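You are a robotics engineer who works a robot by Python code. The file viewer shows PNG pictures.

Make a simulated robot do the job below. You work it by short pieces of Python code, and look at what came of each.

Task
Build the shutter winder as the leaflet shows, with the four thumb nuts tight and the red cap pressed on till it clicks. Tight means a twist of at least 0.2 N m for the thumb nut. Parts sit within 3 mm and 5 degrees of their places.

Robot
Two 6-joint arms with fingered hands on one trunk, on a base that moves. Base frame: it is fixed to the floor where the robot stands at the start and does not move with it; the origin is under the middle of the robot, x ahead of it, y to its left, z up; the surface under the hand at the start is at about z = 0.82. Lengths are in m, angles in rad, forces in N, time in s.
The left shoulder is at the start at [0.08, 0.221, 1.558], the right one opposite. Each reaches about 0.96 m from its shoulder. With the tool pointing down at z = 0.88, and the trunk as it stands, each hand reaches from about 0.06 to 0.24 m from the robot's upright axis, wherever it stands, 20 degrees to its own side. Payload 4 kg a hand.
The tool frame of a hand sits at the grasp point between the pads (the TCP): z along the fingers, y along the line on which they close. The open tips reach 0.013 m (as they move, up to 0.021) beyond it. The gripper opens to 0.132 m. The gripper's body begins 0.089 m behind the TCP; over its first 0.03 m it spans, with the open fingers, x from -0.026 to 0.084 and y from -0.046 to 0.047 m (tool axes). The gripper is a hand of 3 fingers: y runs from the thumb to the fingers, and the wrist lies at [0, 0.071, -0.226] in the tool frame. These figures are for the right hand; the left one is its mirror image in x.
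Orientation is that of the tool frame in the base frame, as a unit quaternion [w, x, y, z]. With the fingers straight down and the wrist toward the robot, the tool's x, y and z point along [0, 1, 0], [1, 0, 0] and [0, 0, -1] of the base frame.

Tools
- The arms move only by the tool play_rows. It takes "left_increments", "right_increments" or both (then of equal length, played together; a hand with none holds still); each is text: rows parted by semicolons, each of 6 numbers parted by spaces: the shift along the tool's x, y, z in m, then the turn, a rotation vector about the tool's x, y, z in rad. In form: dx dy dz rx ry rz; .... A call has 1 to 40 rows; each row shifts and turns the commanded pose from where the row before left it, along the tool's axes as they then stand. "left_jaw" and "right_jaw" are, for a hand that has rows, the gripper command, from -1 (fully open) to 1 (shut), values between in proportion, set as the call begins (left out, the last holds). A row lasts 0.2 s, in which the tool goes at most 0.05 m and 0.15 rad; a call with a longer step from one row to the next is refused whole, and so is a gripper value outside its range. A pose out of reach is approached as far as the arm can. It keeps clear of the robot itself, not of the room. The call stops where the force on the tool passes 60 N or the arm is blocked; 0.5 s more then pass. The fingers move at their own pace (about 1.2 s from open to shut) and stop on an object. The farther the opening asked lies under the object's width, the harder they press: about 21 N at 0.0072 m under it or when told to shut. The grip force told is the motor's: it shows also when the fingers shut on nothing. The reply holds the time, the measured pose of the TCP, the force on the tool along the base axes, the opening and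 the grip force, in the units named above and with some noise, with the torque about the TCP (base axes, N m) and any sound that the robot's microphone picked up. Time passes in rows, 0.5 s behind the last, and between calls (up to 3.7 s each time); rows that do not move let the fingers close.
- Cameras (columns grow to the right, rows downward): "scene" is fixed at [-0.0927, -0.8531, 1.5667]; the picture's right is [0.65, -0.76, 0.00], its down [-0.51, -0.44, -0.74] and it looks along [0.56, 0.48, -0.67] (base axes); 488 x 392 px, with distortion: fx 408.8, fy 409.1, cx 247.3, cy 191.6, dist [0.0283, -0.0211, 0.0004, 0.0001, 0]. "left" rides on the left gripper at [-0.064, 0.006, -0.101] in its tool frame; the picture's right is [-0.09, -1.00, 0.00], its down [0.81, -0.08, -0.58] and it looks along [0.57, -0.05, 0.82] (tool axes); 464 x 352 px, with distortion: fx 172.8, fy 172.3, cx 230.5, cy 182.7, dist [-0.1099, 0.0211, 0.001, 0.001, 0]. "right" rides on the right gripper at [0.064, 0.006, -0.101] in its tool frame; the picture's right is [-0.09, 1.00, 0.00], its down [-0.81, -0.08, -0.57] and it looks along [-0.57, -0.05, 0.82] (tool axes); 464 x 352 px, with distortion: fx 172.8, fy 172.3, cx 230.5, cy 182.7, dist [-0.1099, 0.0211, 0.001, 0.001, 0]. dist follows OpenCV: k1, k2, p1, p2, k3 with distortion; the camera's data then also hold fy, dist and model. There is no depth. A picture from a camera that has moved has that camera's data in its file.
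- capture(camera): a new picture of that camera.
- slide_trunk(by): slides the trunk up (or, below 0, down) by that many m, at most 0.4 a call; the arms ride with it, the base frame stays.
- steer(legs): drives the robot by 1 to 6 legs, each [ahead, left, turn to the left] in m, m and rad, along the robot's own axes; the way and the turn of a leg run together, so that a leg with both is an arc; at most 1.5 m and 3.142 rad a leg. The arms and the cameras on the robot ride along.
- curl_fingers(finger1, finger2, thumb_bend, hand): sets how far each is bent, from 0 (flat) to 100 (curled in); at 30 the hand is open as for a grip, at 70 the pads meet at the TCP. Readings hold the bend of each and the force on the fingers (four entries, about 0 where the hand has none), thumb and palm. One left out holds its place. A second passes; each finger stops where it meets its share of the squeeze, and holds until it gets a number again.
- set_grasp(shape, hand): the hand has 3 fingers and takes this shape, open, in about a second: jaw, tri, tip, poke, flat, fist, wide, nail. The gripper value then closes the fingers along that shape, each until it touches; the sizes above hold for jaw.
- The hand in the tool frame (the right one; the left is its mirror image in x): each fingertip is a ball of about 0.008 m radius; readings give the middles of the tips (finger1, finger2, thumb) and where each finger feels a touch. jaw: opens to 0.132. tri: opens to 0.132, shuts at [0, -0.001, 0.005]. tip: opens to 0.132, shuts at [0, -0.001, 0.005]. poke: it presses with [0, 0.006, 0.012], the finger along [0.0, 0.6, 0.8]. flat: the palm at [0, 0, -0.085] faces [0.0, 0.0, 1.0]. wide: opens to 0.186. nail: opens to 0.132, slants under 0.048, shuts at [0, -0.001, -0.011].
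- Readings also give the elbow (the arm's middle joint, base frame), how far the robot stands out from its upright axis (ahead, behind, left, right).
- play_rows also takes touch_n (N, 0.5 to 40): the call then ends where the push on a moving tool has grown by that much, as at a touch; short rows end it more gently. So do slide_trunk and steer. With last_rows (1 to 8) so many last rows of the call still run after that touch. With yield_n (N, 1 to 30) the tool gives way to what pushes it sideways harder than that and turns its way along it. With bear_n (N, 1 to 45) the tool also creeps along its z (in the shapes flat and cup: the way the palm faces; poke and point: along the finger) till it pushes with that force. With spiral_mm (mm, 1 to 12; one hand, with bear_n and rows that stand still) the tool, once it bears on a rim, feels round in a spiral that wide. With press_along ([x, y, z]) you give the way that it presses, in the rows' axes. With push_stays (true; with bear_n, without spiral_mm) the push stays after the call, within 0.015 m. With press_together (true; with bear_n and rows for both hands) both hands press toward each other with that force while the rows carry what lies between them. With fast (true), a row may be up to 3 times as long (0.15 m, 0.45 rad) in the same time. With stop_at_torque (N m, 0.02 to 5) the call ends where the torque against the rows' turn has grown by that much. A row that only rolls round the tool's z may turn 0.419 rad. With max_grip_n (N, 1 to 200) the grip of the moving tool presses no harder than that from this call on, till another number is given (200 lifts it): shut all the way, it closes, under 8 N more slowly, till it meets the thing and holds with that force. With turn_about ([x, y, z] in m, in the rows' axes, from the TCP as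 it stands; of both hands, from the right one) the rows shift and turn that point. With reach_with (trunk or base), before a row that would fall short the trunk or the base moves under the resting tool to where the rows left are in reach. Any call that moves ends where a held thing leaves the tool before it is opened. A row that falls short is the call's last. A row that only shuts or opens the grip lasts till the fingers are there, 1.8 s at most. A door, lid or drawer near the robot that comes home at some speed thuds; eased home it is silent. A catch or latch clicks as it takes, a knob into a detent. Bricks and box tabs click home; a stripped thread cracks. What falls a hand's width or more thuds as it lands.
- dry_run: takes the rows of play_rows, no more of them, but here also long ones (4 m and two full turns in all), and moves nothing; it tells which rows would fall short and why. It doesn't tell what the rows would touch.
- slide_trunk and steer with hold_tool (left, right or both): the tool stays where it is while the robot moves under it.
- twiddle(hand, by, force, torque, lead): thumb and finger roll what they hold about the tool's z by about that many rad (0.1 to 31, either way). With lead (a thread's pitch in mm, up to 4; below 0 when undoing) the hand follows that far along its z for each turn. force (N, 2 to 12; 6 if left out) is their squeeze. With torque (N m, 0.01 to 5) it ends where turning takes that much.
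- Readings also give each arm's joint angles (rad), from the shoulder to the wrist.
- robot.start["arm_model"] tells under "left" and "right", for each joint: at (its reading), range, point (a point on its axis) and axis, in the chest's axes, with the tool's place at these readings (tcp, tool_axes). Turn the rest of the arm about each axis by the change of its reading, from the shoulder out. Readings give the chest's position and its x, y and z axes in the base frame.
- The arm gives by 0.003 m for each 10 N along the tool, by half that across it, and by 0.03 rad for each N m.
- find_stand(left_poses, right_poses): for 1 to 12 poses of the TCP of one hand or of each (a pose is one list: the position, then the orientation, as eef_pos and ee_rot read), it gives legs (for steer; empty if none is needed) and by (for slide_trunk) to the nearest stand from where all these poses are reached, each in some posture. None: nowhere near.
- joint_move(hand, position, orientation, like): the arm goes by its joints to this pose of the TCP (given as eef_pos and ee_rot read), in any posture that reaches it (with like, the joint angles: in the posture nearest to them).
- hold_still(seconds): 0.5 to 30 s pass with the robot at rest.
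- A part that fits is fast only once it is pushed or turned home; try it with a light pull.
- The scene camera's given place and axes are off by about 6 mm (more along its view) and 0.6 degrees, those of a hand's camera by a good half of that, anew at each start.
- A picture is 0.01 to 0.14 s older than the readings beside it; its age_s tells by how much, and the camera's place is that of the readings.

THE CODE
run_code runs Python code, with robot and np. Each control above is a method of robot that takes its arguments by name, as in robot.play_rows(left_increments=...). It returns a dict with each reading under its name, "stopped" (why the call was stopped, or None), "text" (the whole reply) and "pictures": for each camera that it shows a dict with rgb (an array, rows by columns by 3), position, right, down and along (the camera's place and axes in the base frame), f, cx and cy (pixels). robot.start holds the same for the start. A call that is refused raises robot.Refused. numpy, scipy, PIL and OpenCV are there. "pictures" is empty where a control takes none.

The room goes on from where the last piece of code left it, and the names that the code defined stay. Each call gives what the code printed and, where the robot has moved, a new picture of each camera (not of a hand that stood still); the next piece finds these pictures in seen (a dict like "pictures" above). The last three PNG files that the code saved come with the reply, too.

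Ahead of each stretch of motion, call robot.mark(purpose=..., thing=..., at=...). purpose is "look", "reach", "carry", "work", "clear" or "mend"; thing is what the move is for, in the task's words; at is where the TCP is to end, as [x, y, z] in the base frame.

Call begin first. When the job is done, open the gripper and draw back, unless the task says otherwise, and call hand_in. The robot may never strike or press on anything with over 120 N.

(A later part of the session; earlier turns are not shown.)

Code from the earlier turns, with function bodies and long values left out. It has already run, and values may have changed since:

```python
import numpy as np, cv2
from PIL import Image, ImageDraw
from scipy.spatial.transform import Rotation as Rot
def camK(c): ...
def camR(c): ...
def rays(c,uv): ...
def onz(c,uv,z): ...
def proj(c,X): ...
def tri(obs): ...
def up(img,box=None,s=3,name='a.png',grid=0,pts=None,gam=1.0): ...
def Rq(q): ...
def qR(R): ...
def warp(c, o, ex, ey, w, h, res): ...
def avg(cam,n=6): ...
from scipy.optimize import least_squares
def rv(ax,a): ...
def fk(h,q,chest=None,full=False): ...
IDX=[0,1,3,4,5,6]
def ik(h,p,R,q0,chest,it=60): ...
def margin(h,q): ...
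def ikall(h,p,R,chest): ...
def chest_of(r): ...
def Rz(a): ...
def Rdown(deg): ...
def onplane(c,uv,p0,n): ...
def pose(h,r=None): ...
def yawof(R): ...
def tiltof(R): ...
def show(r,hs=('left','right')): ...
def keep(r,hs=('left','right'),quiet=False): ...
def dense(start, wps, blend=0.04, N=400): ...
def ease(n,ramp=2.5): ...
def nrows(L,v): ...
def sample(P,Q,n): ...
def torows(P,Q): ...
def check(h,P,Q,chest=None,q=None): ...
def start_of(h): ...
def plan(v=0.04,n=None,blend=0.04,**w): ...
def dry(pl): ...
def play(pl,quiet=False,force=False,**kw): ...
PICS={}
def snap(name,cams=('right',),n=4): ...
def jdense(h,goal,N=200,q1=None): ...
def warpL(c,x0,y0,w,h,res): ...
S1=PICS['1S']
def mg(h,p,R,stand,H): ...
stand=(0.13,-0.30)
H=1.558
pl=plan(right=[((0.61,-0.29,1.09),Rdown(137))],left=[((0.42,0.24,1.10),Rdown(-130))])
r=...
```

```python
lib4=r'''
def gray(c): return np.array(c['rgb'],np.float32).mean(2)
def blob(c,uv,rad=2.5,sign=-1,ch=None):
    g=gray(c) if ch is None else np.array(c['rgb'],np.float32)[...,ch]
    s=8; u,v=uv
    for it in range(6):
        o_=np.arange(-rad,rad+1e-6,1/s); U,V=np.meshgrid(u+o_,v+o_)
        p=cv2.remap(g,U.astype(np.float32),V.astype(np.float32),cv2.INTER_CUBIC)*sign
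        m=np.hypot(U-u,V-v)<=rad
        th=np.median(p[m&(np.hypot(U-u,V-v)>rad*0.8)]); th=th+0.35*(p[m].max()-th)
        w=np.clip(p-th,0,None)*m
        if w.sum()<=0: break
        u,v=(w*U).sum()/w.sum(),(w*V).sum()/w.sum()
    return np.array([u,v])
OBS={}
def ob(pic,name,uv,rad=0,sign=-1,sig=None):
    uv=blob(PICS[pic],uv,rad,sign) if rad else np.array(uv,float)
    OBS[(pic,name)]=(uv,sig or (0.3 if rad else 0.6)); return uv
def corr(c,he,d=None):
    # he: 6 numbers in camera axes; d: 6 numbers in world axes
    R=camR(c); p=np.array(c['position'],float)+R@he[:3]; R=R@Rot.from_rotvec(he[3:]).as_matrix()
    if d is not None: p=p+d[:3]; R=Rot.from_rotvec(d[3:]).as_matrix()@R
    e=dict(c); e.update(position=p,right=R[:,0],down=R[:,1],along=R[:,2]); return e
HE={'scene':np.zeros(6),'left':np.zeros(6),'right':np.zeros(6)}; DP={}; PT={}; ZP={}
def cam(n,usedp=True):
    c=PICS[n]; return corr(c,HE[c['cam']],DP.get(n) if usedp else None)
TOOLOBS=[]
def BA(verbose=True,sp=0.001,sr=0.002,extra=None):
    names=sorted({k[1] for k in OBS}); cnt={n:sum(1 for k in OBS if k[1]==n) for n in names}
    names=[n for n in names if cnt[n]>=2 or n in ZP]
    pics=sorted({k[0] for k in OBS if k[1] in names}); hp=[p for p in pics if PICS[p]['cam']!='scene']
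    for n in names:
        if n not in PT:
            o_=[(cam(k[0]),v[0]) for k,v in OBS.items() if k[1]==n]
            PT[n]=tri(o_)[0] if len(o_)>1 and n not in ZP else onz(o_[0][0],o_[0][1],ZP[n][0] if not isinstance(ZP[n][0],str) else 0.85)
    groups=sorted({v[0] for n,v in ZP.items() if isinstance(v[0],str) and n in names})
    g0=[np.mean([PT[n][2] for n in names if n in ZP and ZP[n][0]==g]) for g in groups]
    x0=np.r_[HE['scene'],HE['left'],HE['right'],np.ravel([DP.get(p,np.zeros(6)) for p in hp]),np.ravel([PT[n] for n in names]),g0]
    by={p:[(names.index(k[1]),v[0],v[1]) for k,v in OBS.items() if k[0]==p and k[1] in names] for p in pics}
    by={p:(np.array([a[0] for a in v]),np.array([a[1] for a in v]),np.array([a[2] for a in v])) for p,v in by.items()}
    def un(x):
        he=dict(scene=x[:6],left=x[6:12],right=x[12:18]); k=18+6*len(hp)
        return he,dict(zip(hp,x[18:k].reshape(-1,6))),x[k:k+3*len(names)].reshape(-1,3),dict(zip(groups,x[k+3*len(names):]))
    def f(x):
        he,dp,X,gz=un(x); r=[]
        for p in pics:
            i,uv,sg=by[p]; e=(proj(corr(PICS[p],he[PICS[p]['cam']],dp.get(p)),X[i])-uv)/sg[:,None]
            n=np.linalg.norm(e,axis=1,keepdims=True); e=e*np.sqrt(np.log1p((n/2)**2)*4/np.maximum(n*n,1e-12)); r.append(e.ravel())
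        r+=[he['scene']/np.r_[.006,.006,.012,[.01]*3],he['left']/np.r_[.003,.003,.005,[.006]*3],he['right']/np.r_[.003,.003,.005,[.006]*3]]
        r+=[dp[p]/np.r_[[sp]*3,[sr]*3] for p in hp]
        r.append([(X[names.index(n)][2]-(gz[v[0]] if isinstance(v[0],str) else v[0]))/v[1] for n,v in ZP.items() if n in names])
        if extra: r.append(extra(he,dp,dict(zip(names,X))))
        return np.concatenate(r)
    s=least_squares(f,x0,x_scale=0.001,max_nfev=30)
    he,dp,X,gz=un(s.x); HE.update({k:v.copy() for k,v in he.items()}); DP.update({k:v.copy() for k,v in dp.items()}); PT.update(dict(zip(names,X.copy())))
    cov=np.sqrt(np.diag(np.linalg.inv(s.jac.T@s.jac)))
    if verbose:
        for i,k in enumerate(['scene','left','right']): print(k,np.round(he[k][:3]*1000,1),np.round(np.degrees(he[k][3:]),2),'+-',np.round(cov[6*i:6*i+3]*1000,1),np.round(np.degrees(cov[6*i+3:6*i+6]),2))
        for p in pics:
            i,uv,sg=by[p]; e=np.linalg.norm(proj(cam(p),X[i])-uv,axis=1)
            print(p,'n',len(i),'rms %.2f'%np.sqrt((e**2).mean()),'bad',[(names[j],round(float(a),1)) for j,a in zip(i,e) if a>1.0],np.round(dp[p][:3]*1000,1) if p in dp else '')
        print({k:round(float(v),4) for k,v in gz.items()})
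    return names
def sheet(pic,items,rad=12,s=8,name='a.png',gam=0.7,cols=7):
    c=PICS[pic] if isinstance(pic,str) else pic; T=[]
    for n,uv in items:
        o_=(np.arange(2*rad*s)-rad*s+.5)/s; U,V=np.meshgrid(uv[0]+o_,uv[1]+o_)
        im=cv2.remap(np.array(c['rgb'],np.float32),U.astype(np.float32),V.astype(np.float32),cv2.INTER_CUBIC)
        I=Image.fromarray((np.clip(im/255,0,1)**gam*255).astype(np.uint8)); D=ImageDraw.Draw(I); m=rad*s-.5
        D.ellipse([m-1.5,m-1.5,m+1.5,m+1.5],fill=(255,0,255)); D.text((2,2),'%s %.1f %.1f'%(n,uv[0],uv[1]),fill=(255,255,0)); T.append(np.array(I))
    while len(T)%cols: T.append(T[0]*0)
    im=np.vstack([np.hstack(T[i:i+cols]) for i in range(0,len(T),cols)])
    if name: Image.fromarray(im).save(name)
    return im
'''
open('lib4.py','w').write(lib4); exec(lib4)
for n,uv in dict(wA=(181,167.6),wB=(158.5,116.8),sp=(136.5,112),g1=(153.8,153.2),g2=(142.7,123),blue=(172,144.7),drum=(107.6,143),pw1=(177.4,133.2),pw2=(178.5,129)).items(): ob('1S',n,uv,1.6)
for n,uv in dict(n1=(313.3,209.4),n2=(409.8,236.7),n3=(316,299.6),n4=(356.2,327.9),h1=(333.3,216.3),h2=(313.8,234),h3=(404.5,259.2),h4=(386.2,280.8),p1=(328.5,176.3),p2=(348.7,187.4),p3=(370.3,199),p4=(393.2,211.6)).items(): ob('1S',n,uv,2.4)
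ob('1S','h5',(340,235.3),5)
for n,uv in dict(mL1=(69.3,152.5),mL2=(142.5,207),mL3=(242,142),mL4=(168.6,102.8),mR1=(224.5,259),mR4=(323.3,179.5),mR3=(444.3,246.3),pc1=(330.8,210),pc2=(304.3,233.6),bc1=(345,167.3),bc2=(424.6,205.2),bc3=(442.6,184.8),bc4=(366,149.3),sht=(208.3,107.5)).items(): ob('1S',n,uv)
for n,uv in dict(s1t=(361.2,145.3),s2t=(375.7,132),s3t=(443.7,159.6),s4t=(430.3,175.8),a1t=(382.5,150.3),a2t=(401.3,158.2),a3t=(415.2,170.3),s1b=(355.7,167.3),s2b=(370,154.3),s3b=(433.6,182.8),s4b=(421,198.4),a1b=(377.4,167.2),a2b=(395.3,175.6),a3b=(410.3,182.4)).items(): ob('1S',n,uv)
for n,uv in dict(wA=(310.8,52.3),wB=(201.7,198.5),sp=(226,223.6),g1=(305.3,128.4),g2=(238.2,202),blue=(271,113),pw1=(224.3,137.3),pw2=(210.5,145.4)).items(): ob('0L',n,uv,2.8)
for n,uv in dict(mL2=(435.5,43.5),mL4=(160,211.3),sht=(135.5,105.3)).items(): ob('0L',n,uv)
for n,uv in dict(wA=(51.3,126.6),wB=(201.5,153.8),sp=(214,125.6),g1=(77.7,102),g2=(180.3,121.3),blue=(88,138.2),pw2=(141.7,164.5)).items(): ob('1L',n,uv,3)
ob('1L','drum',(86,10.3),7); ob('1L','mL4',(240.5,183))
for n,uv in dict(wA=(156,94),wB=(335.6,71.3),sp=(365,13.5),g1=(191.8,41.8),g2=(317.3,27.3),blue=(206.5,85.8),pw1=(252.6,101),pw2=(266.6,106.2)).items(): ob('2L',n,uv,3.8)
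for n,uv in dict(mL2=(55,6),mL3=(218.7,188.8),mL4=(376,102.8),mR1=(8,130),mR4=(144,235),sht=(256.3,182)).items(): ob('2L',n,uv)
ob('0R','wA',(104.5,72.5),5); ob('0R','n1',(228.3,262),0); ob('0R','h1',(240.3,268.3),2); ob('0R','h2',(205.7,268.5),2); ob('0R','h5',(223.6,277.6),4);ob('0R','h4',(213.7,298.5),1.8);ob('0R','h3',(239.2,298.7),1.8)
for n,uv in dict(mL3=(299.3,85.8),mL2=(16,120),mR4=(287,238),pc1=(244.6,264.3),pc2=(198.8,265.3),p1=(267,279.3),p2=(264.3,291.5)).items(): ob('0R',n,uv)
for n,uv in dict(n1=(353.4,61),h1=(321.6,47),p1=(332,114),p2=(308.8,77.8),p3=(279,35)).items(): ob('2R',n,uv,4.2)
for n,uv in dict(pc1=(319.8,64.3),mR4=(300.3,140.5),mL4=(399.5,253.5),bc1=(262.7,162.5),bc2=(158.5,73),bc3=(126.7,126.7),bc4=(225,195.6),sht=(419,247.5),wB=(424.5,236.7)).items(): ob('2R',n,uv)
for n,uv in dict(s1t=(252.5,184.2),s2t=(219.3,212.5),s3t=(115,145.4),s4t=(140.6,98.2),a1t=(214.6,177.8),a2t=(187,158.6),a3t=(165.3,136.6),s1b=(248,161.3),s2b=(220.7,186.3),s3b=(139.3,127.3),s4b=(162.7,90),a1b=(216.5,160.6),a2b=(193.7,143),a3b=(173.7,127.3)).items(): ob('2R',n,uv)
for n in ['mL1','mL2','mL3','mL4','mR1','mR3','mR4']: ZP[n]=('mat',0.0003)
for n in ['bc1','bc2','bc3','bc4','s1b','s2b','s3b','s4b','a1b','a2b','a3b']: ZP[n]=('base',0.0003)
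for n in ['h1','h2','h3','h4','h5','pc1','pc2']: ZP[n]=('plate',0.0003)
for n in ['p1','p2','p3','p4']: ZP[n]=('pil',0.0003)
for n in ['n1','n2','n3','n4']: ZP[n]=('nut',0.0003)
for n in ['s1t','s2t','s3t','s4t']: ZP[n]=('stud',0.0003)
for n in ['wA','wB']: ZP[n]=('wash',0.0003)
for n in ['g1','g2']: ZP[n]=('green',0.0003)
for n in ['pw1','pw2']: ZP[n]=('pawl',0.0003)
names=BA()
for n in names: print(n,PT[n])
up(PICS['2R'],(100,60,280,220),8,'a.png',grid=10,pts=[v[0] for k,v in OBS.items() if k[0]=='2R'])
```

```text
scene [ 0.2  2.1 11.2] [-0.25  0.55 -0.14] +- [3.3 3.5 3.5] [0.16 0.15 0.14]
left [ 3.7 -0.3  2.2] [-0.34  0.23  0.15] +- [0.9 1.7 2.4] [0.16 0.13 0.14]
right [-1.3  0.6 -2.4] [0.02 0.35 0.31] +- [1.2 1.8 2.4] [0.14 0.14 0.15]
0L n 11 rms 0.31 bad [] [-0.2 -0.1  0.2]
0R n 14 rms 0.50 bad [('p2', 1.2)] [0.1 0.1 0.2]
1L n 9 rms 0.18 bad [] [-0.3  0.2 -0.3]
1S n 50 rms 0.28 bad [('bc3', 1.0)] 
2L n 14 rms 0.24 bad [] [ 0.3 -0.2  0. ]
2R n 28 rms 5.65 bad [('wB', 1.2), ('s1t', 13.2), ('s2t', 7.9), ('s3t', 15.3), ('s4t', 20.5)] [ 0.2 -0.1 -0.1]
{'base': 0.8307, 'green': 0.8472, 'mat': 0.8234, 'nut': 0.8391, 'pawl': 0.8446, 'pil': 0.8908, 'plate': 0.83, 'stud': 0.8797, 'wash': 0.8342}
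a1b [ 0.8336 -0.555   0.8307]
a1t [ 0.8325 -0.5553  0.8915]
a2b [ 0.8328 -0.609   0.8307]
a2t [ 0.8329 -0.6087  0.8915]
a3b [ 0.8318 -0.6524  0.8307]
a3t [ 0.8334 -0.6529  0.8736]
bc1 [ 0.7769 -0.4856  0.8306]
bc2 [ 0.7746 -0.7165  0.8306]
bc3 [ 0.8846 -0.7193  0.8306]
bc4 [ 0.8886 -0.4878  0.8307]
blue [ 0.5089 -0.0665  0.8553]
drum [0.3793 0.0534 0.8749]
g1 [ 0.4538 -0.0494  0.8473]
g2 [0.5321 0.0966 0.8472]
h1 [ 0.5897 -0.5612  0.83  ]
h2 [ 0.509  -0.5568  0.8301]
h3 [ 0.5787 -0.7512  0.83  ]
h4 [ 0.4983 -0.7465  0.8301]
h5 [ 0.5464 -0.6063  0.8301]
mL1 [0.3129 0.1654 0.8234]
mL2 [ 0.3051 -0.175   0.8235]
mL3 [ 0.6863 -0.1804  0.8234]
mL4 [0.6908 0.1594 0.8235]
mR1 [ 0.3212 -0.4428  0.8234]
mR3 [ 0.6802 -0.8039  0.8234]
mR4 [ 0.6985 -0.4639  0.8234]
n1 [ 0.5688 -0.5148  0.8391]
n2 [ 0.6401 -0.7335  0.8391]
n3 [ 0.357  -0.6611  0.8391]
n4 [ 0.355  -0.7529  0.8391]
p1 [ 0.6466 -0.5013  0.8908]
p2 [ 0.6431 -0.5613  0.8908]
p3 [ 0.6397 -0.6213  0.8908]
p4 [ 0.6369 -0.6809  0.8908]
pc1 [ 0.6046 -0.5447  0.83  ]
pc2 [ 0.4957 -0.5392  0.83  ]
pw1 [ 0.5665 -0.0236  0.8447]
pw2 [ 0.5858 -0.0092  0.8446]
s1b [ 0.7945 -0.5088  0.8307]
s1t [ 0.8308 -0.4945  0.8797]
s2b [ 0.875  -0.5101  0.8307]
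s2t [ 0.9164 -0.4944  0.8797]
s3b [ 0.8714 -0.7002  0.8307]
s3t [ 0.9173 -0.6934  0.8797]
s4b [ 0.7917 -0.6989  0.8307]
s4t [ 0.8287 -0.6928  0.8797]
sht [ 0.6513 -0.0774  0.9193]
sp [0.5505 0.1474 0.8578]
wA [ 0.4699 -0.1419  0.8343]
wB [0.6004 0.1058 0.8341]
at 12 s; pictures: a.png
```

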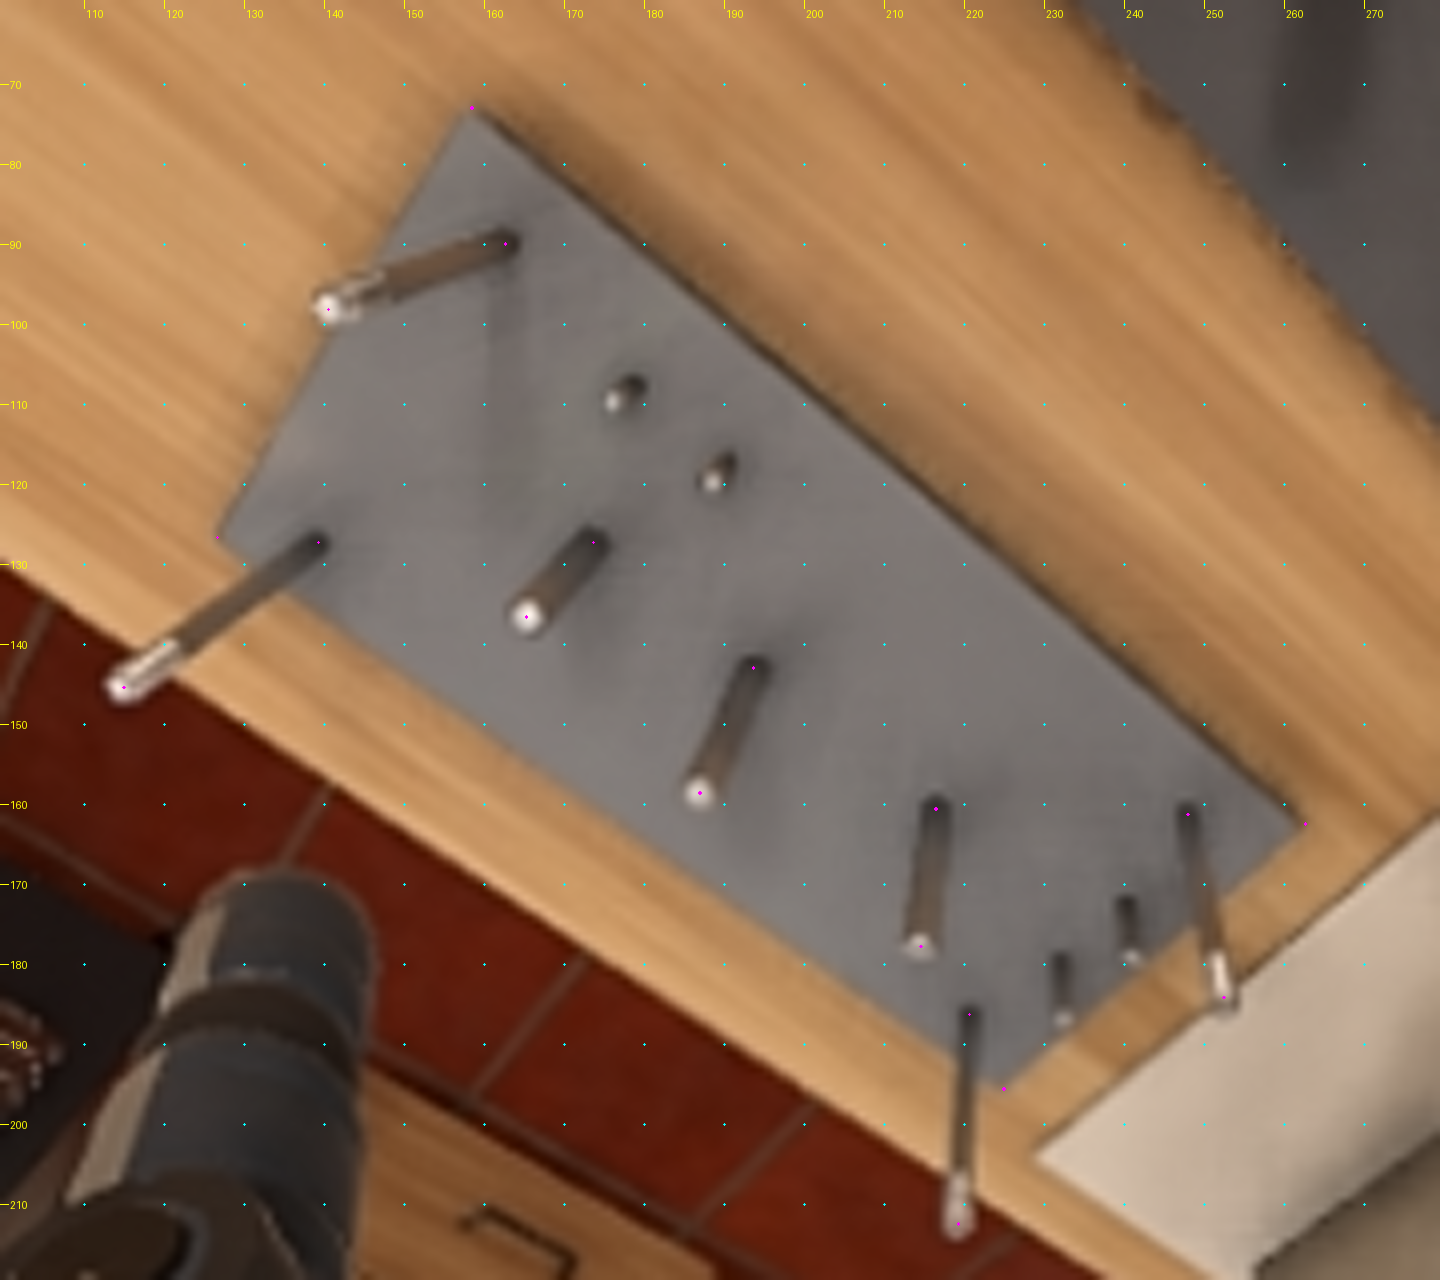

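```python
for n in ['s1t','s2t','s3t','s4t']: PT[n]=PT[n[:2]+'b']+[0,0,0.085]
names=BA()
for n in names:
    if n[0] in 'sa': print(n,PT[n])
def jaw(gap): return float(np.clip(1-2*gap/0.132,-1,1))
a2=PT['a2t']
robot.mark(purpose='reach',thing='base plate',at=[float(a2[0]),float(a2[1]),0.872])
r=keep(robot.set_grasp(shape='tip',hand='right'),('right',)); print(r['right_fingertips'],r['right_bend'])
pl=plan(right=[((a2[0],a2[1],0.93),Rdown(137))],v=0.025)
r=play(pl,right_jaw=jaw(0.028)); print(r['right_fingertips'],r['right_bend'])
a,c=snap('3',('right','scene'),6)
up(a,None,3,'a.png',grid=20,gam=0.8); up(c,(330,60,470,220),8,'b.png',grid=10)
```

```text
scene [ 0.   1.8 10.8] [-0.25  0.56 -0.14] +- [3.3 3.5 3.5] [0.16 0.15 0.14]
left [3.7 0.  1.8] [-0.34  0.22  0.16] +- [0.9 1.7 2.4] [0.16 0.13 0.14]
right [-1.2  0.8 -2.9] [0.01 0.34 0.32] +- [1.2 1.8 2.4] [0.14 0.14 0.15]
0L n 11 rms 0.31 bad [] [-0.2 -0.1  0.2]
0R n 14 rms 0.51 bad [('p1', 1.0), ('p2', 1.2)] [-0.   0.1  0.3]
1L n 9 rms 0.18 bad [] [-0.2  0.2 -0.3]
1S n 50 rms 0.30 bad [('bc3', 1.0)] 
2L n 14 rms 0.24 bad [] [ 0.3 -0.2  0. ]
2R n 28 rms 0.33 bad [('wB', 1.2)] [ 0.1 -0.  -0.1]
{'base': 0.8314, 'green': 0.8478, 'mat': 0.824, 'nut': 0.8397, 'pawl': 0.8452, 'pil': 0.8915, 'plate': 0.8307, 'stud': 0.9087, 'wash': 0.8348}
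a1b [ 0.8332 -0.5551  0.8315]
a1t [ 0.8321 -0.5554  0.8925]
a2b [ 0.8324 -0.609   0.8315]
a2t [ 0.8325 -0.6088  0.8924]
a3b [ 0.8314 -0.6524  0.8315]
a3t [ 0.833  -0.6529  0.8744]
s1b [ 0.7942 -0.5089  0.8314]
s1t [ 0.7934 -0.5096  0.9087]
s2b [ 0.8747 -0.5102  0.8314]
s2t [ 0.8748 -0.5094  0.9087]
s3b [ 0.871  -0.7002  0.8315]
s3t [ 0.8729 -0.7005  0.9087]
s4b [ 0.7913 -0.6988  0.8314]
s4t [ 0.7923 -0.6994  0.9087]
sht [ 0.6513 -0.0774  0.9199]
sp [0.5506 0.1474 0.8584]
t 13.3 stopped: None
  right [ 0.7501 -0.5958  1.0221] yaw 137.1 z [-0.001  -0.0026 -1.    ] F [0.9, 1.0, 0.3] T [0.01, 0.0, -0.01] gap 0.1316 grip 0.1 ff [0.0, 0.0, 0.1, 0.0, 0.0, 0.1]
[[0.0118, 0.0735, 0.005], [-0.0127, 0.0744, 0.0047], [-0.0004, -0.0749, 0.0044]] [30.0, 30.0, 30.0]
  check right rows 8 minmargin 0.51 endmargin 0.67 maxerr 0.0000 maxdq 0.12 q [ 0.06  0.53  0.    1.06 -0.48 -1.07 -2.33]
t 15.5 stopped: None
  right [ 0.8324 -0.608   0.9291] yaw 137.1 z [-0.001  -0.0026 -1.    ] F [0.4, 0.1, 0.1] T [0.01, 0.01, 0.03] gap 0.0305 grip 5.8 ff [0.0, 0.1, 0.0, 0.0, 0.0, 0.1]
  > right joints allow a turn about the tool's z of: [1.222, -0.524]
  err right [-0.0751  0.8036 -0.9   ] mm [-0.1507  0.0594  0.1341] deg
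[[0.0119, 0.0223, 0.0047], [-0.012, 0.0219, 0.0039], [0.0, -0.0209, 0.0024]] [62.0, 62.0, 61.0]
at 15 s; pictures: scene, right, a.png, b.png
```

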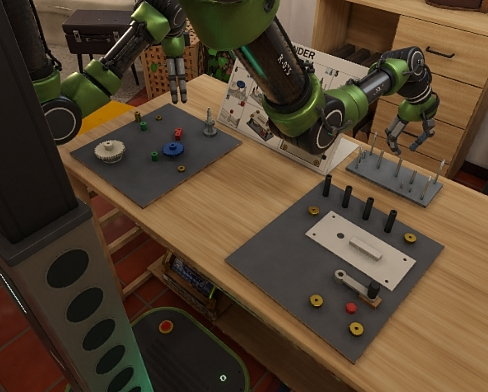

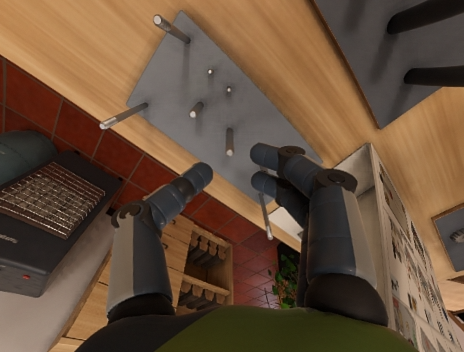

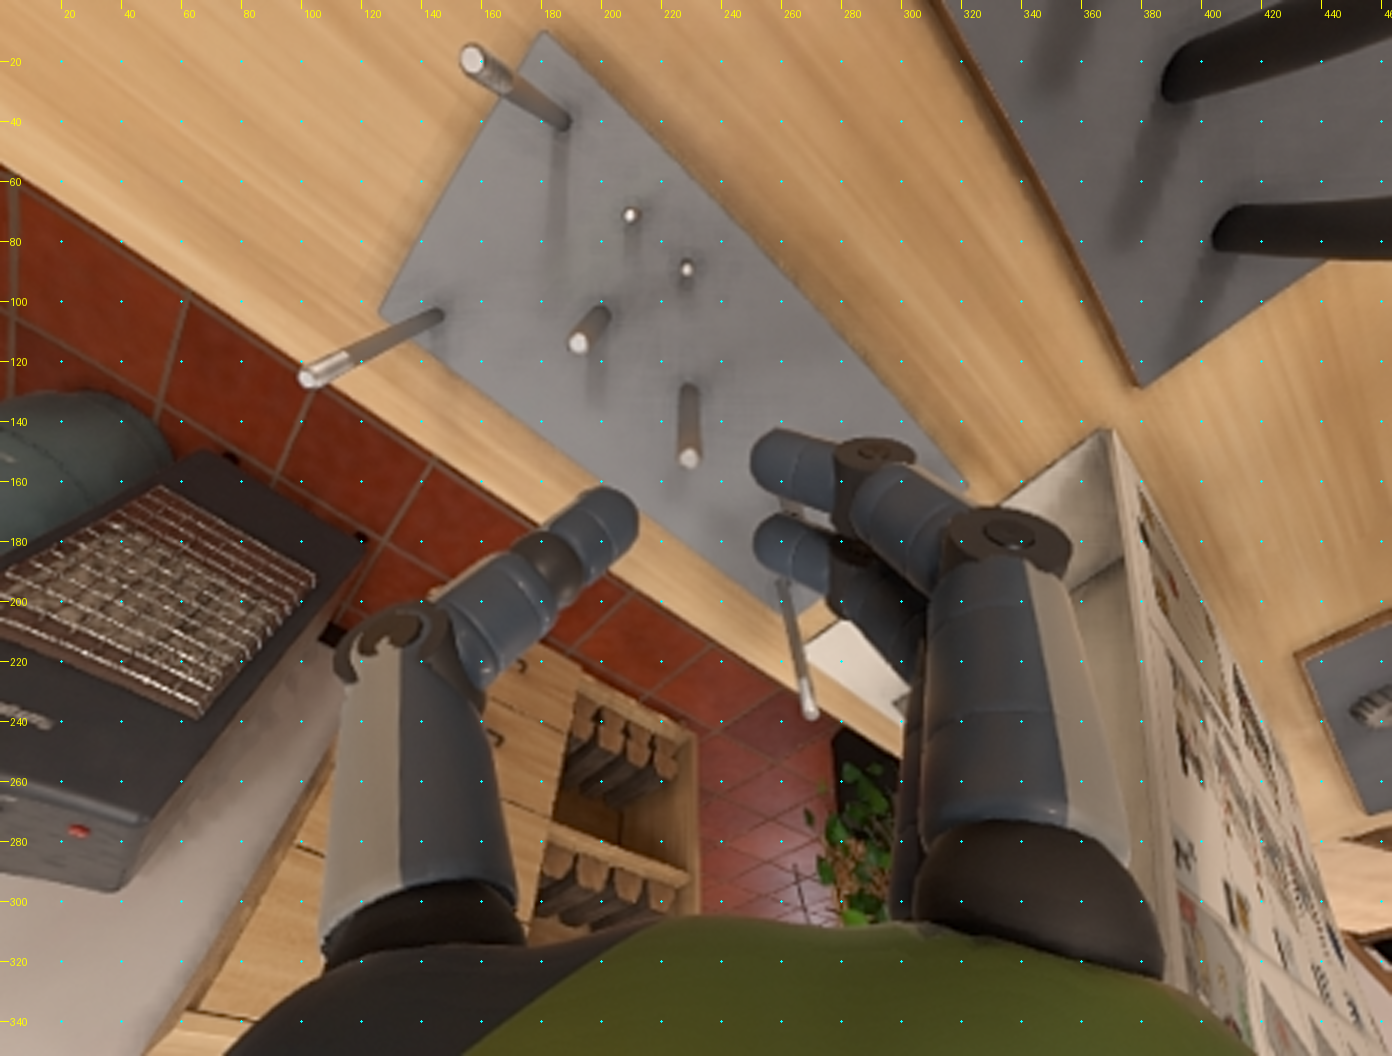

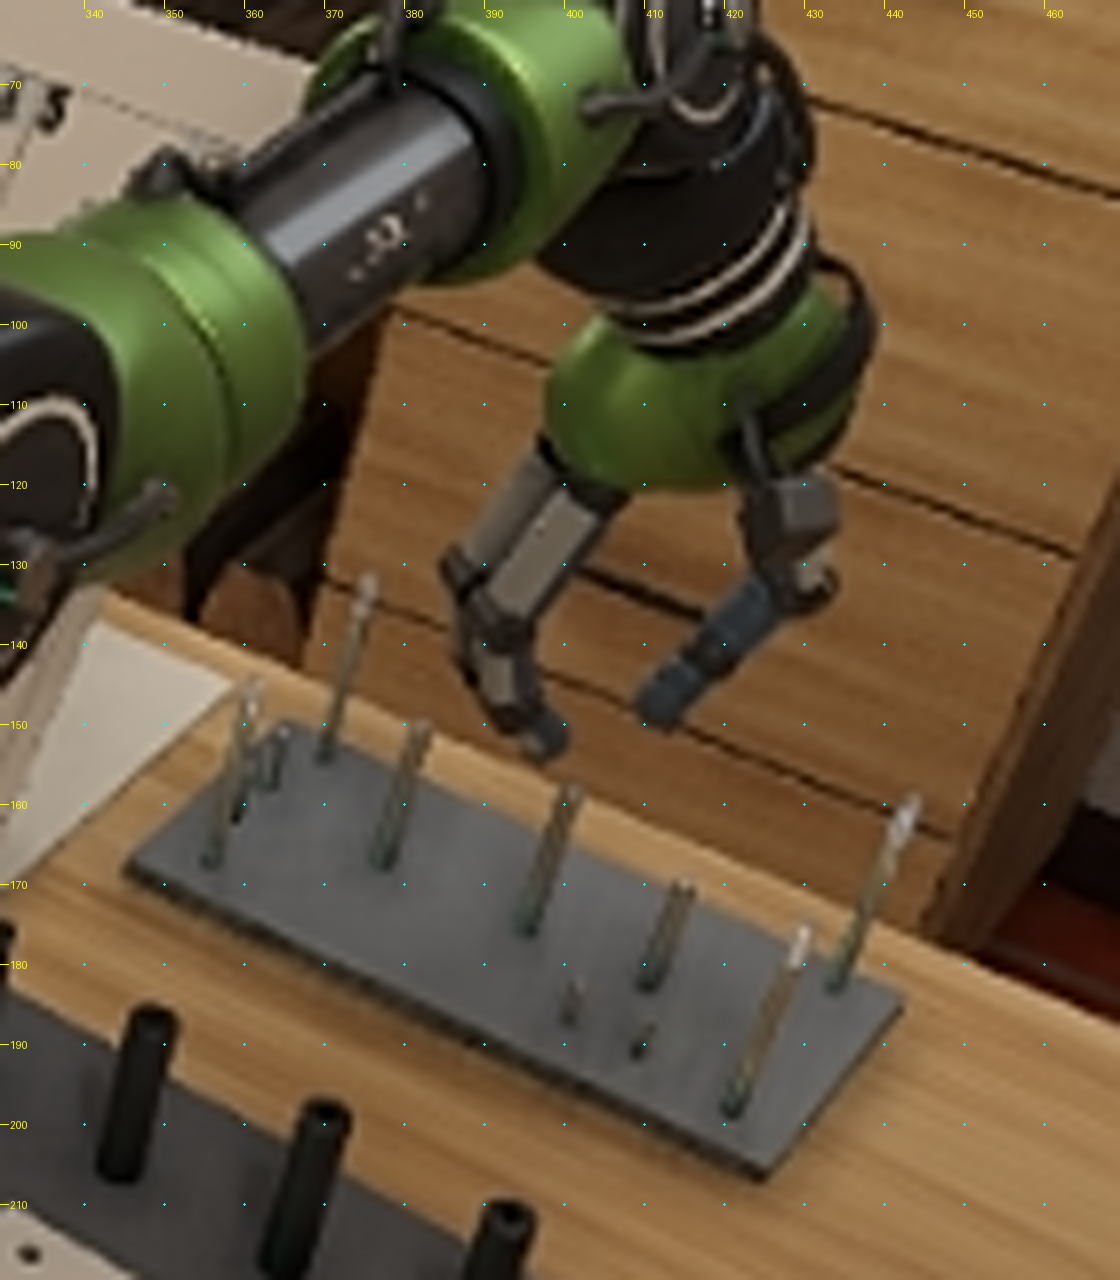

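```python
for n,uv,rad in [('s4t',(157,19.5),5),('a3t',(192.4,113.8),4),('a2t',(229.2,152.2),4),('s3t',(102.5,125.8),3.5),('s2t',(269.8,237),3),('q1t',(228.5,89.3),2.6),('q2t',(209.6,71.2),2.6)]: print(n,ob('3R',n,uv,rad,+1))
for n,uv in dict(bc1=(322.3,161.5),bc2=(181,9),bc3=(125.5,104.3),mR4=(379.5,128.3),s4b=(187.3,40.3),s3b=(145,104.7),a3b=(199.7,105),a2b=(229.3,130.5)).items(): ob('3R',n,uv)
ob('2R','q1t',(188.5,119.6),2,+1); ob('2R','q2t',(176.2,109.5),2,+1); ob('2R','r1t',(241,179),0); ob('2R','r2t',(232.6,186.8),0); ob('2R','r1b',(240.4,172.6)); ob('2R','r2b',(232.1,179.8))
ob('1S','r2t',(364.8,151),0); ob('1S','r2b',(363,157.6),0); ob('1S','r1b',(359,161.8),0)
for n in ['r1b','r2b']: ZP[n]=('base',0.0003)
for n in ['r1t','r2t']: ZP[n]=('rpin',0.0003)
for n in ['q1t','q2t']: ZP[n]=('qpin',0.0003)
names=BA()
for n in names:
    if n[0] in 'saqr': print(n,PT[n])
def tipsw(c):
    h=c['cam']; p,R=pose(h,c['state']); return np.array(c['state'][h+'_fingertips'])@R.T+p
def circ3(c,X,r,n=24,axis=None):
    d=np.array(X)-c['position'] if axis is None else np.array(axis,float); d=d/np.linalg.norm(d)
    a=np.cross(d,[0.3,0.9,0.1]); a/=np.linalg.norm(a); b=np.cross(d,a); t=np.linspace(0,2*np.pi,n,endpoint=False)
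    return proj(c,X+r*(np.outer(np.cos(t),a)+np.outer(np.sin(t),b)))
c=cam('3R',False); T=tipsw(c)
up(c,(160,110,320,230),8,'a.png',grid=10,gam=0.7,pts=np.vstack([circ3(c,t,0.008) for t in T]+[circ3(c,PT['a2t']-[0,0,0.003],0.004,axis=(0,0,1))]))
def Rlean(yaw,lean): return Rdown(yaw)@rv((0,1,0),-np.radians(lean))
Rg=Rlean(120,38); print(Rg)
g=np.r_[PT['a2t'][:2],0.877]; pg=g-Rg@[0,0,0.005]
for p in [pg,pg+[0,0,0.11],pg+[-0.2,0,0.11],np.r_[0.55,-0.32,0.98],np.r_[0.55,-0.32,0.88]]:
    print(p,mg('right',p,Rg,(0.137,-0.305),1.489))
```

```text
s4t [156.9954  19.6204]
a3t [192.3582 113.9761]
a2t [229.1945 152.2561]
s3t [101.9283 126.0773]
s2t [269.3552 234.5456]
q1t [228.4466  89.4066]
q2t [209.502  71.224]
scene [ 0.3  1.3 10.5] [-0.29  0.54 -0.11] +- [3.2 3.4 3.3] [0.15 0.15 0.13]
left [ 3.7 -0.1  2. ] [-0.35  0.22  0.18] +- [0.9 1.7 2.4] [0.16 0.13 0.14]
right [-1.5  0.8 -3. ] [0.01 0.39 0.34] +- [1.2 1.8 2.4] [0.14 0.14 0.14]
0L n 11 rms 0.30 bad [] [-0.2 -0.   0.2]
0R n 14 rms 0.47 bad [('p2', 1.1)] [-0.  0.  0.]
1L n 9 rms 0.18 bad [] [-0.2  0.3 -0.3]
1S n 53 rms 0.35 bad [('bc3', 1.2)] 
2L n 14 rms 0.22 bad [] [ 0.3 -0.2  0. ]
2R n 34 rms 0.48 bad [('mR4', 1.3), ('wB', 1.1), ('s2t', 1.2), ('s4t', 1.0)] [ 0.3 -0.1 -0.5]
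3R n 15 rms 0.27 bad [] [-0.2 -0.   0.6]
{'base': 0.8298, 'green': 0.8475, 'mat': 0.8236, 'nut': 0.8392, 'pawl': 0.8449, 'pil': 0.8909, 'plate': 0.8302, 'qpin': 0.848, 'rpin': 0.8558, 'stud': 0.9083, 'wash': 0.8345}
a1b [ 0.8343 -0.5549  0.8298]
a1t [ 0.8329 -0.5553  0.8914]
a2b [ 0.8332 -0.6085  0.8298]
a2t [ 0.833  -0.6085  0.8921]
a3b [ 0.8327 -0.6524  0.8298]
a3t [ 0.8326 -0.6526  0.8745]
q1t [ 0.7983 -0.6401  0.848 ]
q2t [ 0.7979 -0.664   0.848 ]
r1b [ 0.8234 -0.5023  0.8298]
r1t [ 0.8222 -0.5033  0.8558]
r2b [ 0.8476 -0.5025  0.8298]
r2t [ 0.8462 -0.5031  0.8558]
s1b [ 0.795  -0.5085  0.8298]
s1t [ 0.7937 -0.5097  0.9083]
s2b [ 0.8759 -0.5098  0.8298]
s2t [ 0.8734 -0.5116  0.9082]
s3b [ 0.8724 -0.7006  0.8298]
s3t [ 0.8738 -0.7012  0.9083]
s4b [ 0.7919 -0.6988  0.8298]
s4t [ 0.7916 -0.6999  0.9083]
sht [ 0.6512 -0.0774  0.9196]
sp [0.5506 0.1475 0.8581]
[[-0.6824 -0.5     0.5332]
 [-0.394   0.866   0.3078]
 [-0.6157  0.     -0.788 ]]
[ 0.8303 -0.61    0.8809] (np.float64(1.15), array([ 0.2 ,  0.25,  1.19, -0.32, -0.56, -1.86]))
[ 0.8303 -0.61    0.9909] (np.float64(1.01), array([ 0.2 ,  0.23,  1.54, -0.22, -0.88, -1.99]))
[ 0.6303 -0.61    0.9909] (np.float64(0.46), array([ 0.35, -0.28,  2.1 , -0.07, -0.91, -2.18]))
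[ 0.55 -0.32  0.98] (np.float64(0.47), array([-0.84, -0.31,  2.1 ,  2.28,  1.46,  2.09]))
[ 0.55 -0.32  0.88] (np.float64(0.73), array([-0.84, -0.3 ,  1.8 , -0.91, -1.28, -0.83]))
at 15 s; pictures: a.png
```

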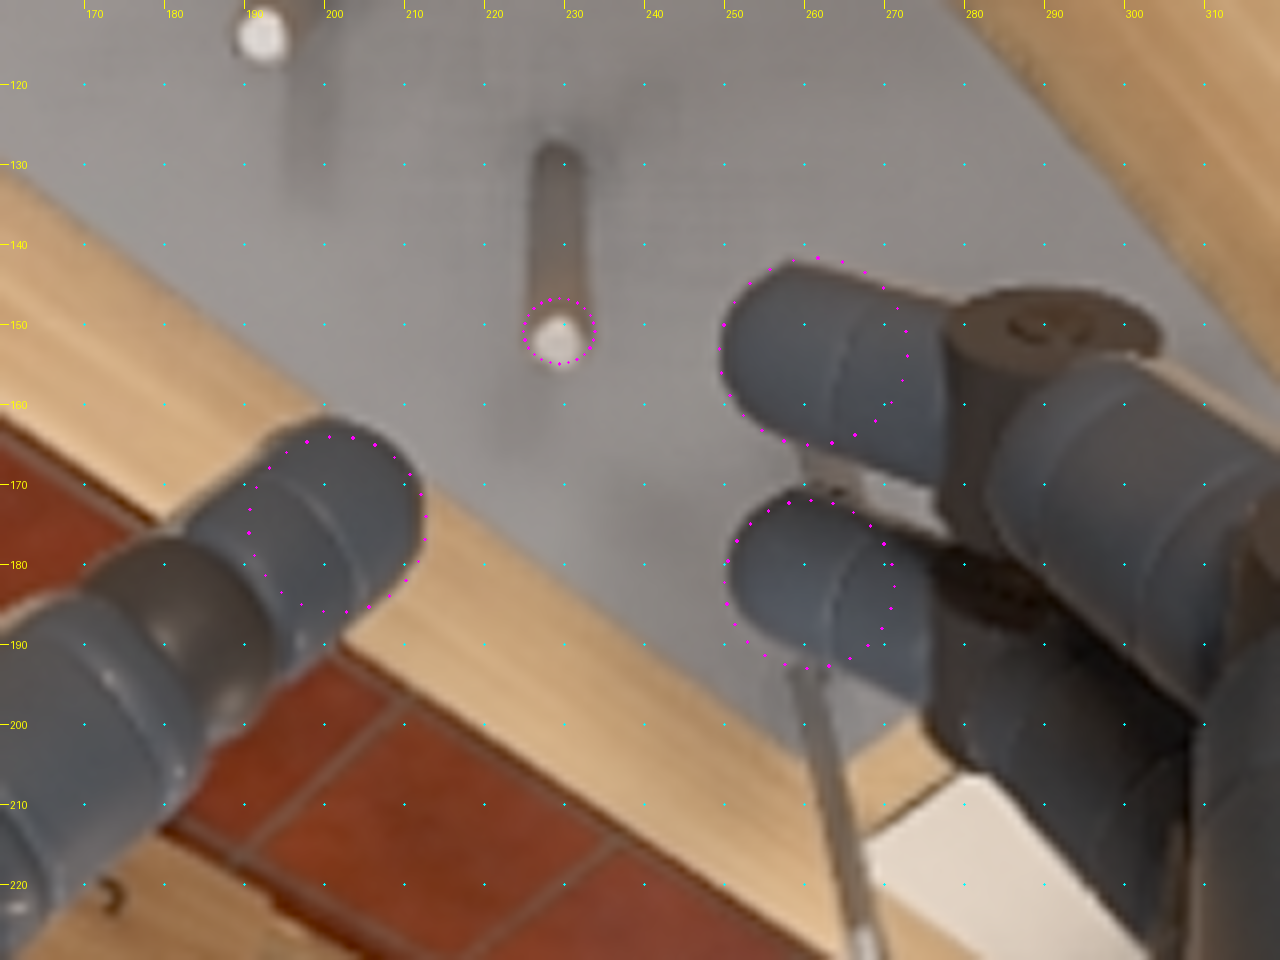

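```python
robot.mark(purpose='reach',thing='base plate',at=[float(v) for v in pg])
pl=plan(right=[((pg[0],pg[1],0.905),Rlean(122,34)),(pg,Rg)],v=0.03)
r=play(pl,touch_n=6)
a,=snap('4',('right',),4)
c=cam('4R',False); T=tipsw(c); print(T, r['right_bend'])
up(c,(120,90,360,270),5,'a.png',grid=10,gam=0.7,pts=np.vstack([circ3(c,t,0.008) for t in T]+[circ3(c,PT['a2t']-[0,0,z],0.004,axis=(0,0,1)) for z in (0,0.015,0.06)]))
```

```text
check right rows 11 minmargin 0.68 endmargin 1.15 maxerr 0.0000 maxdq 0.08 q [ 0.2   0.26  0.    1.19 -0.32 -0.56 -1.85]
t 18.6 stopped: None
  right [ 0.8293 -0.6102  0.882 ] yaw 119.9 z [ 0.5334  0.3108 -0.7867] F [-0.3, 0.2, 0.5] T [0.03, 0.01, -0.01] gap 0.0263 grip 0.0 ff [0.1, 0.0, 0.1, 0.0, 0.1, 0.1]
  > right joints allow a turn about the tool's z of: [5.411, -0.349]
  err right [-1.0155 -0.2054  1.0599] mm [ 0.2253 -0.0102 -0.0092] deg
[[ 0.8124 -0.5944  0.8704]
 [ 0.8292 -0.5847  0.8862]
 [ 0.8434 -0.6287  0.8788]] [61.0, 61.0, 62.0]
at 19 s; pictures: scene, right, a.png
```

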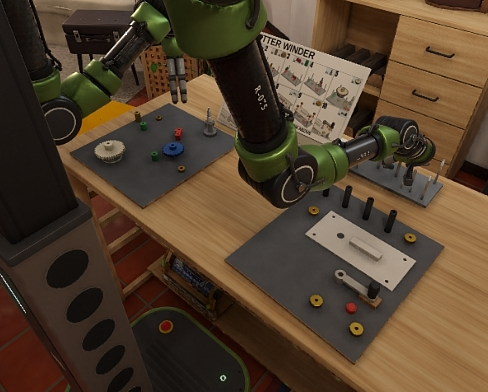

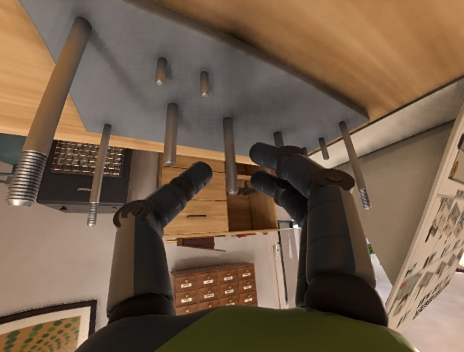

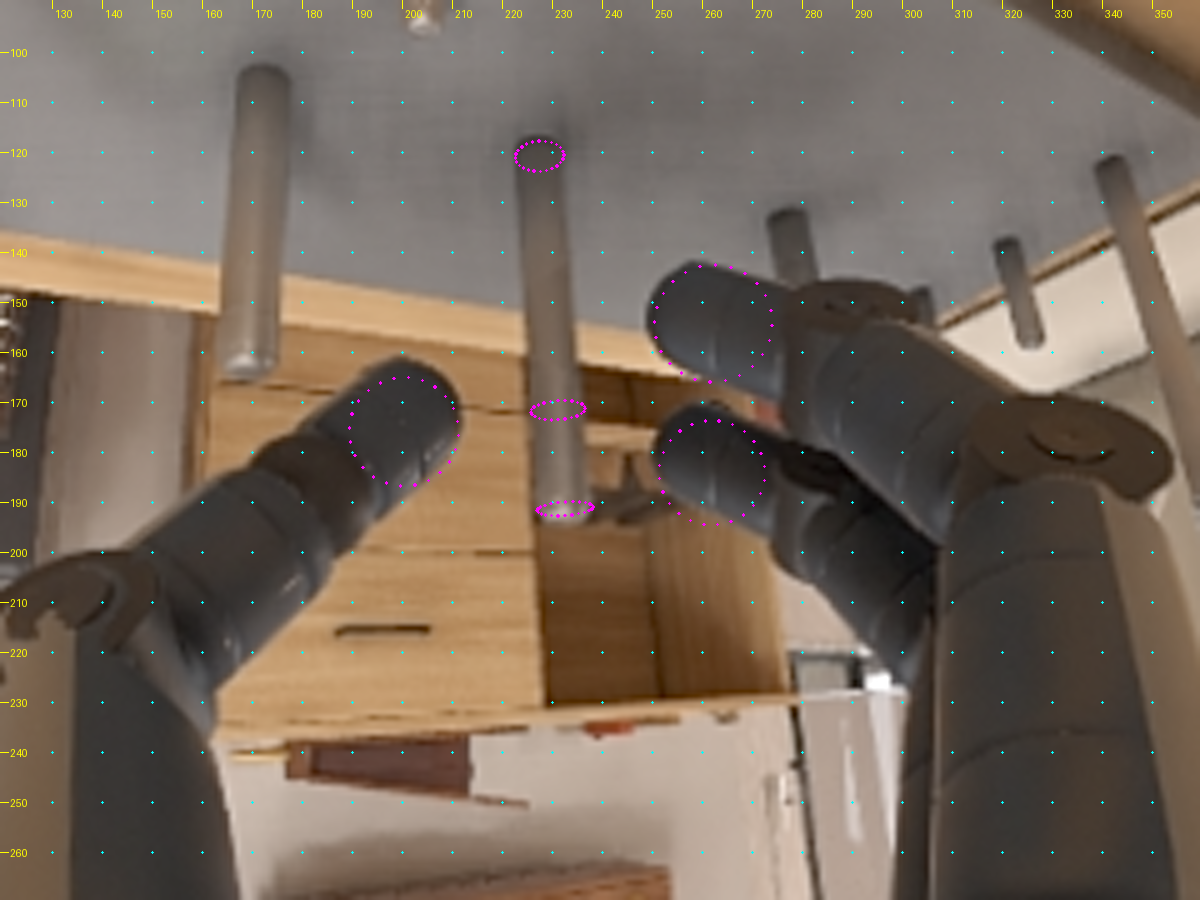

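```python
for n,uv in dict(a2t=(232.2,193),a2b=(227.5,119.5),a3t=(169.2,164),a3b=(172.2,105.8),a1b=(277,133.6),r1t=(325.7,158.3),r1b=(320.7,138.5),s1b=(341.8,123)).items(): ob('4R',n,uv)
names=BA()
c=cam('4R'); p,R=pose('right'); d=DP['4R']
print('a2 in tool',R.T@(np.r_[PT['a2t'][:2],0.877]-p-d[:3]), PT['a2t'],PT['a2b'])
up(c,None,3,'a.png',grid=20,gam=0.8,pts=proj(c,np.array([PT[n] for n in names if n[0] in 'saqrb' and n not in('sp','sht','blue')])))
```

```text
scene [ 0.3  1.4 10.5] [-0.28  0.54 -0.12] +- [3.2 3.2 2.9] [0.15 0.15 0.12]
left [ 3.7 -0.1  1.9] [-0.35  0.22  0.17] +- [0.9 1.3 1.7] [0.16 0.12 0.14]
right [-1.4  0.6 -3.1] [-0.01  0.37  0.33] +- [1.1 1.3 1.5] [0.14 0.13 0.14]
0L n 11 rms 0.30 bad [] [-0.2 -0.   0.2]
0R n 14 rms 0.48 bad [('p2', 1.1)] [-0.1 -0.1  0.1]
1L n 9 rms 0.18 bad [] [-0.2  0.3 -0.3]
1S n 53 rms 0.36 bad [('bc3', 1.2)] 
2L n 14 rms 0.21 bad [] [ 0.3 -0.2  0. ]
2R n 34 rms 0.48 bad [('mR4', 1.3), ('wB', 1.1), ('s2t', 1.3), ('s4t', 1.1)] [ 0.3 -0.1 -0.3]
3R n 15 rms 0.29 bad [] [-0.3  0.   0.7]
4R n 8 rms 0.20 bad [] [ 0.1  0.1 -0.4]
{'base': 0.8304, 'green': 0.8476, 'mat': 0.8238, 'nut': 0.8394, 'pawl': 0.845, 'pil': 0.8911, 'plate': 0.8305, 'qpin': 0.8486, 'rpin': 0.8539, 'stud': 0.9087, 'wash': 0.8346}
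a2 in tool [ 0.0002 -0.0004  0.0057] [ 0.8325 -0.6088  0.893 ] [ 0.8328 -0.6084  0.8305]
at 19 s; pictures: a.png
```

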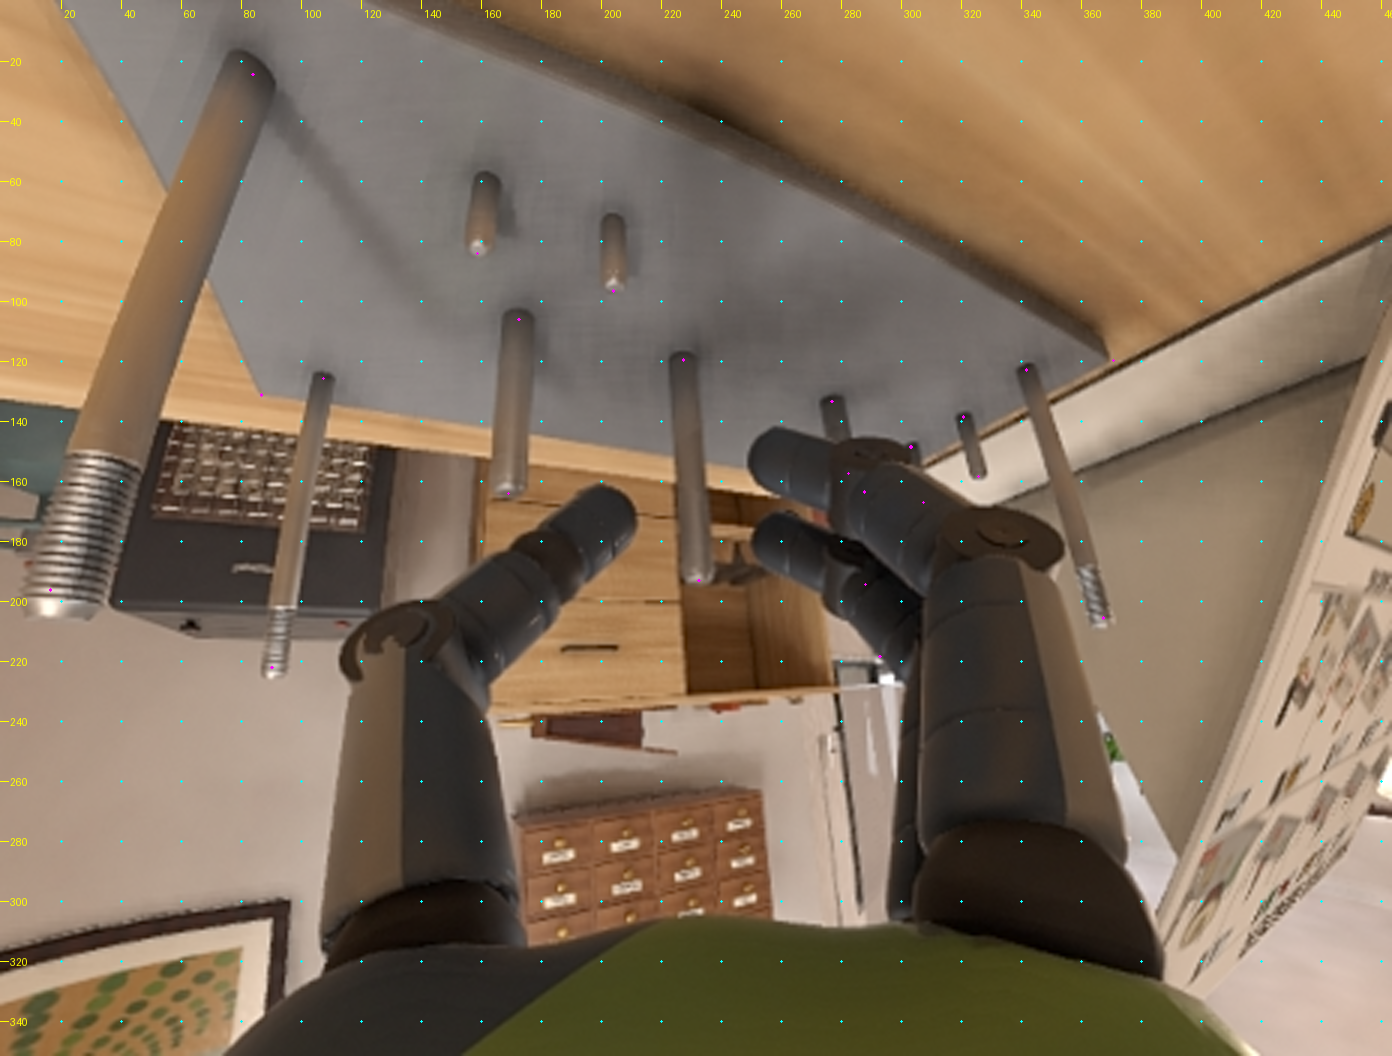

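```python
def rel(h,dw,n=2,still=0,**kw):
    # straight world shift in n equal rows (+ still rows)
    p,R=pose(h); d=R.T@np.array(dw,float)/n
    rows='; '.join(['%.6f %.6f %.6f 0 0 0'%tuple(d)]*n+['0 0 0 0 0 0']*still)
    return keep(robot.play_rows(**{h+'_increments':rows},**kw),(h,))
def grip(h,j,n=1,**kw):
    return keep(robot.play_rows(**{h+'_increments':'; '.join(['0 0 0 0 0 0']*n),h+'_jaw':j},**kw),(h,))
r=rel('right',(0,0,-0.003),1,4,right_jaw=1.0); print(r['right_fingertips'],r['right_bend'])
a,=snap('5',('right',),3)
up(a,(120,90,360,270),5,'a.png',grid=10,gam=0.7)
```

```text
t 20.3 stopped: None
  right [ 0.8303 -0.6117  0.8784] yaw 119.9 z [ 0.5334  0.3108 -0.7867] F [3.2, -3.1, -0.1] T [-0.01, 0.12, 0.04] gap 0.0015 grip 20.3 ff [8.1, 5.9, 0.1, 0.1, 16.6, 0.0]
  > right joints allow a turn about the tool's z of: [5.411, -0.349]
[[0.0125, 0.0065, 0.0052], [-0.0121, 0.0047, 0.004], [-0.0002, -0.0094, 0.0026]] [71.0, 71.0, 69.0]
at 20 s; pictures: scene, right, a.png
```

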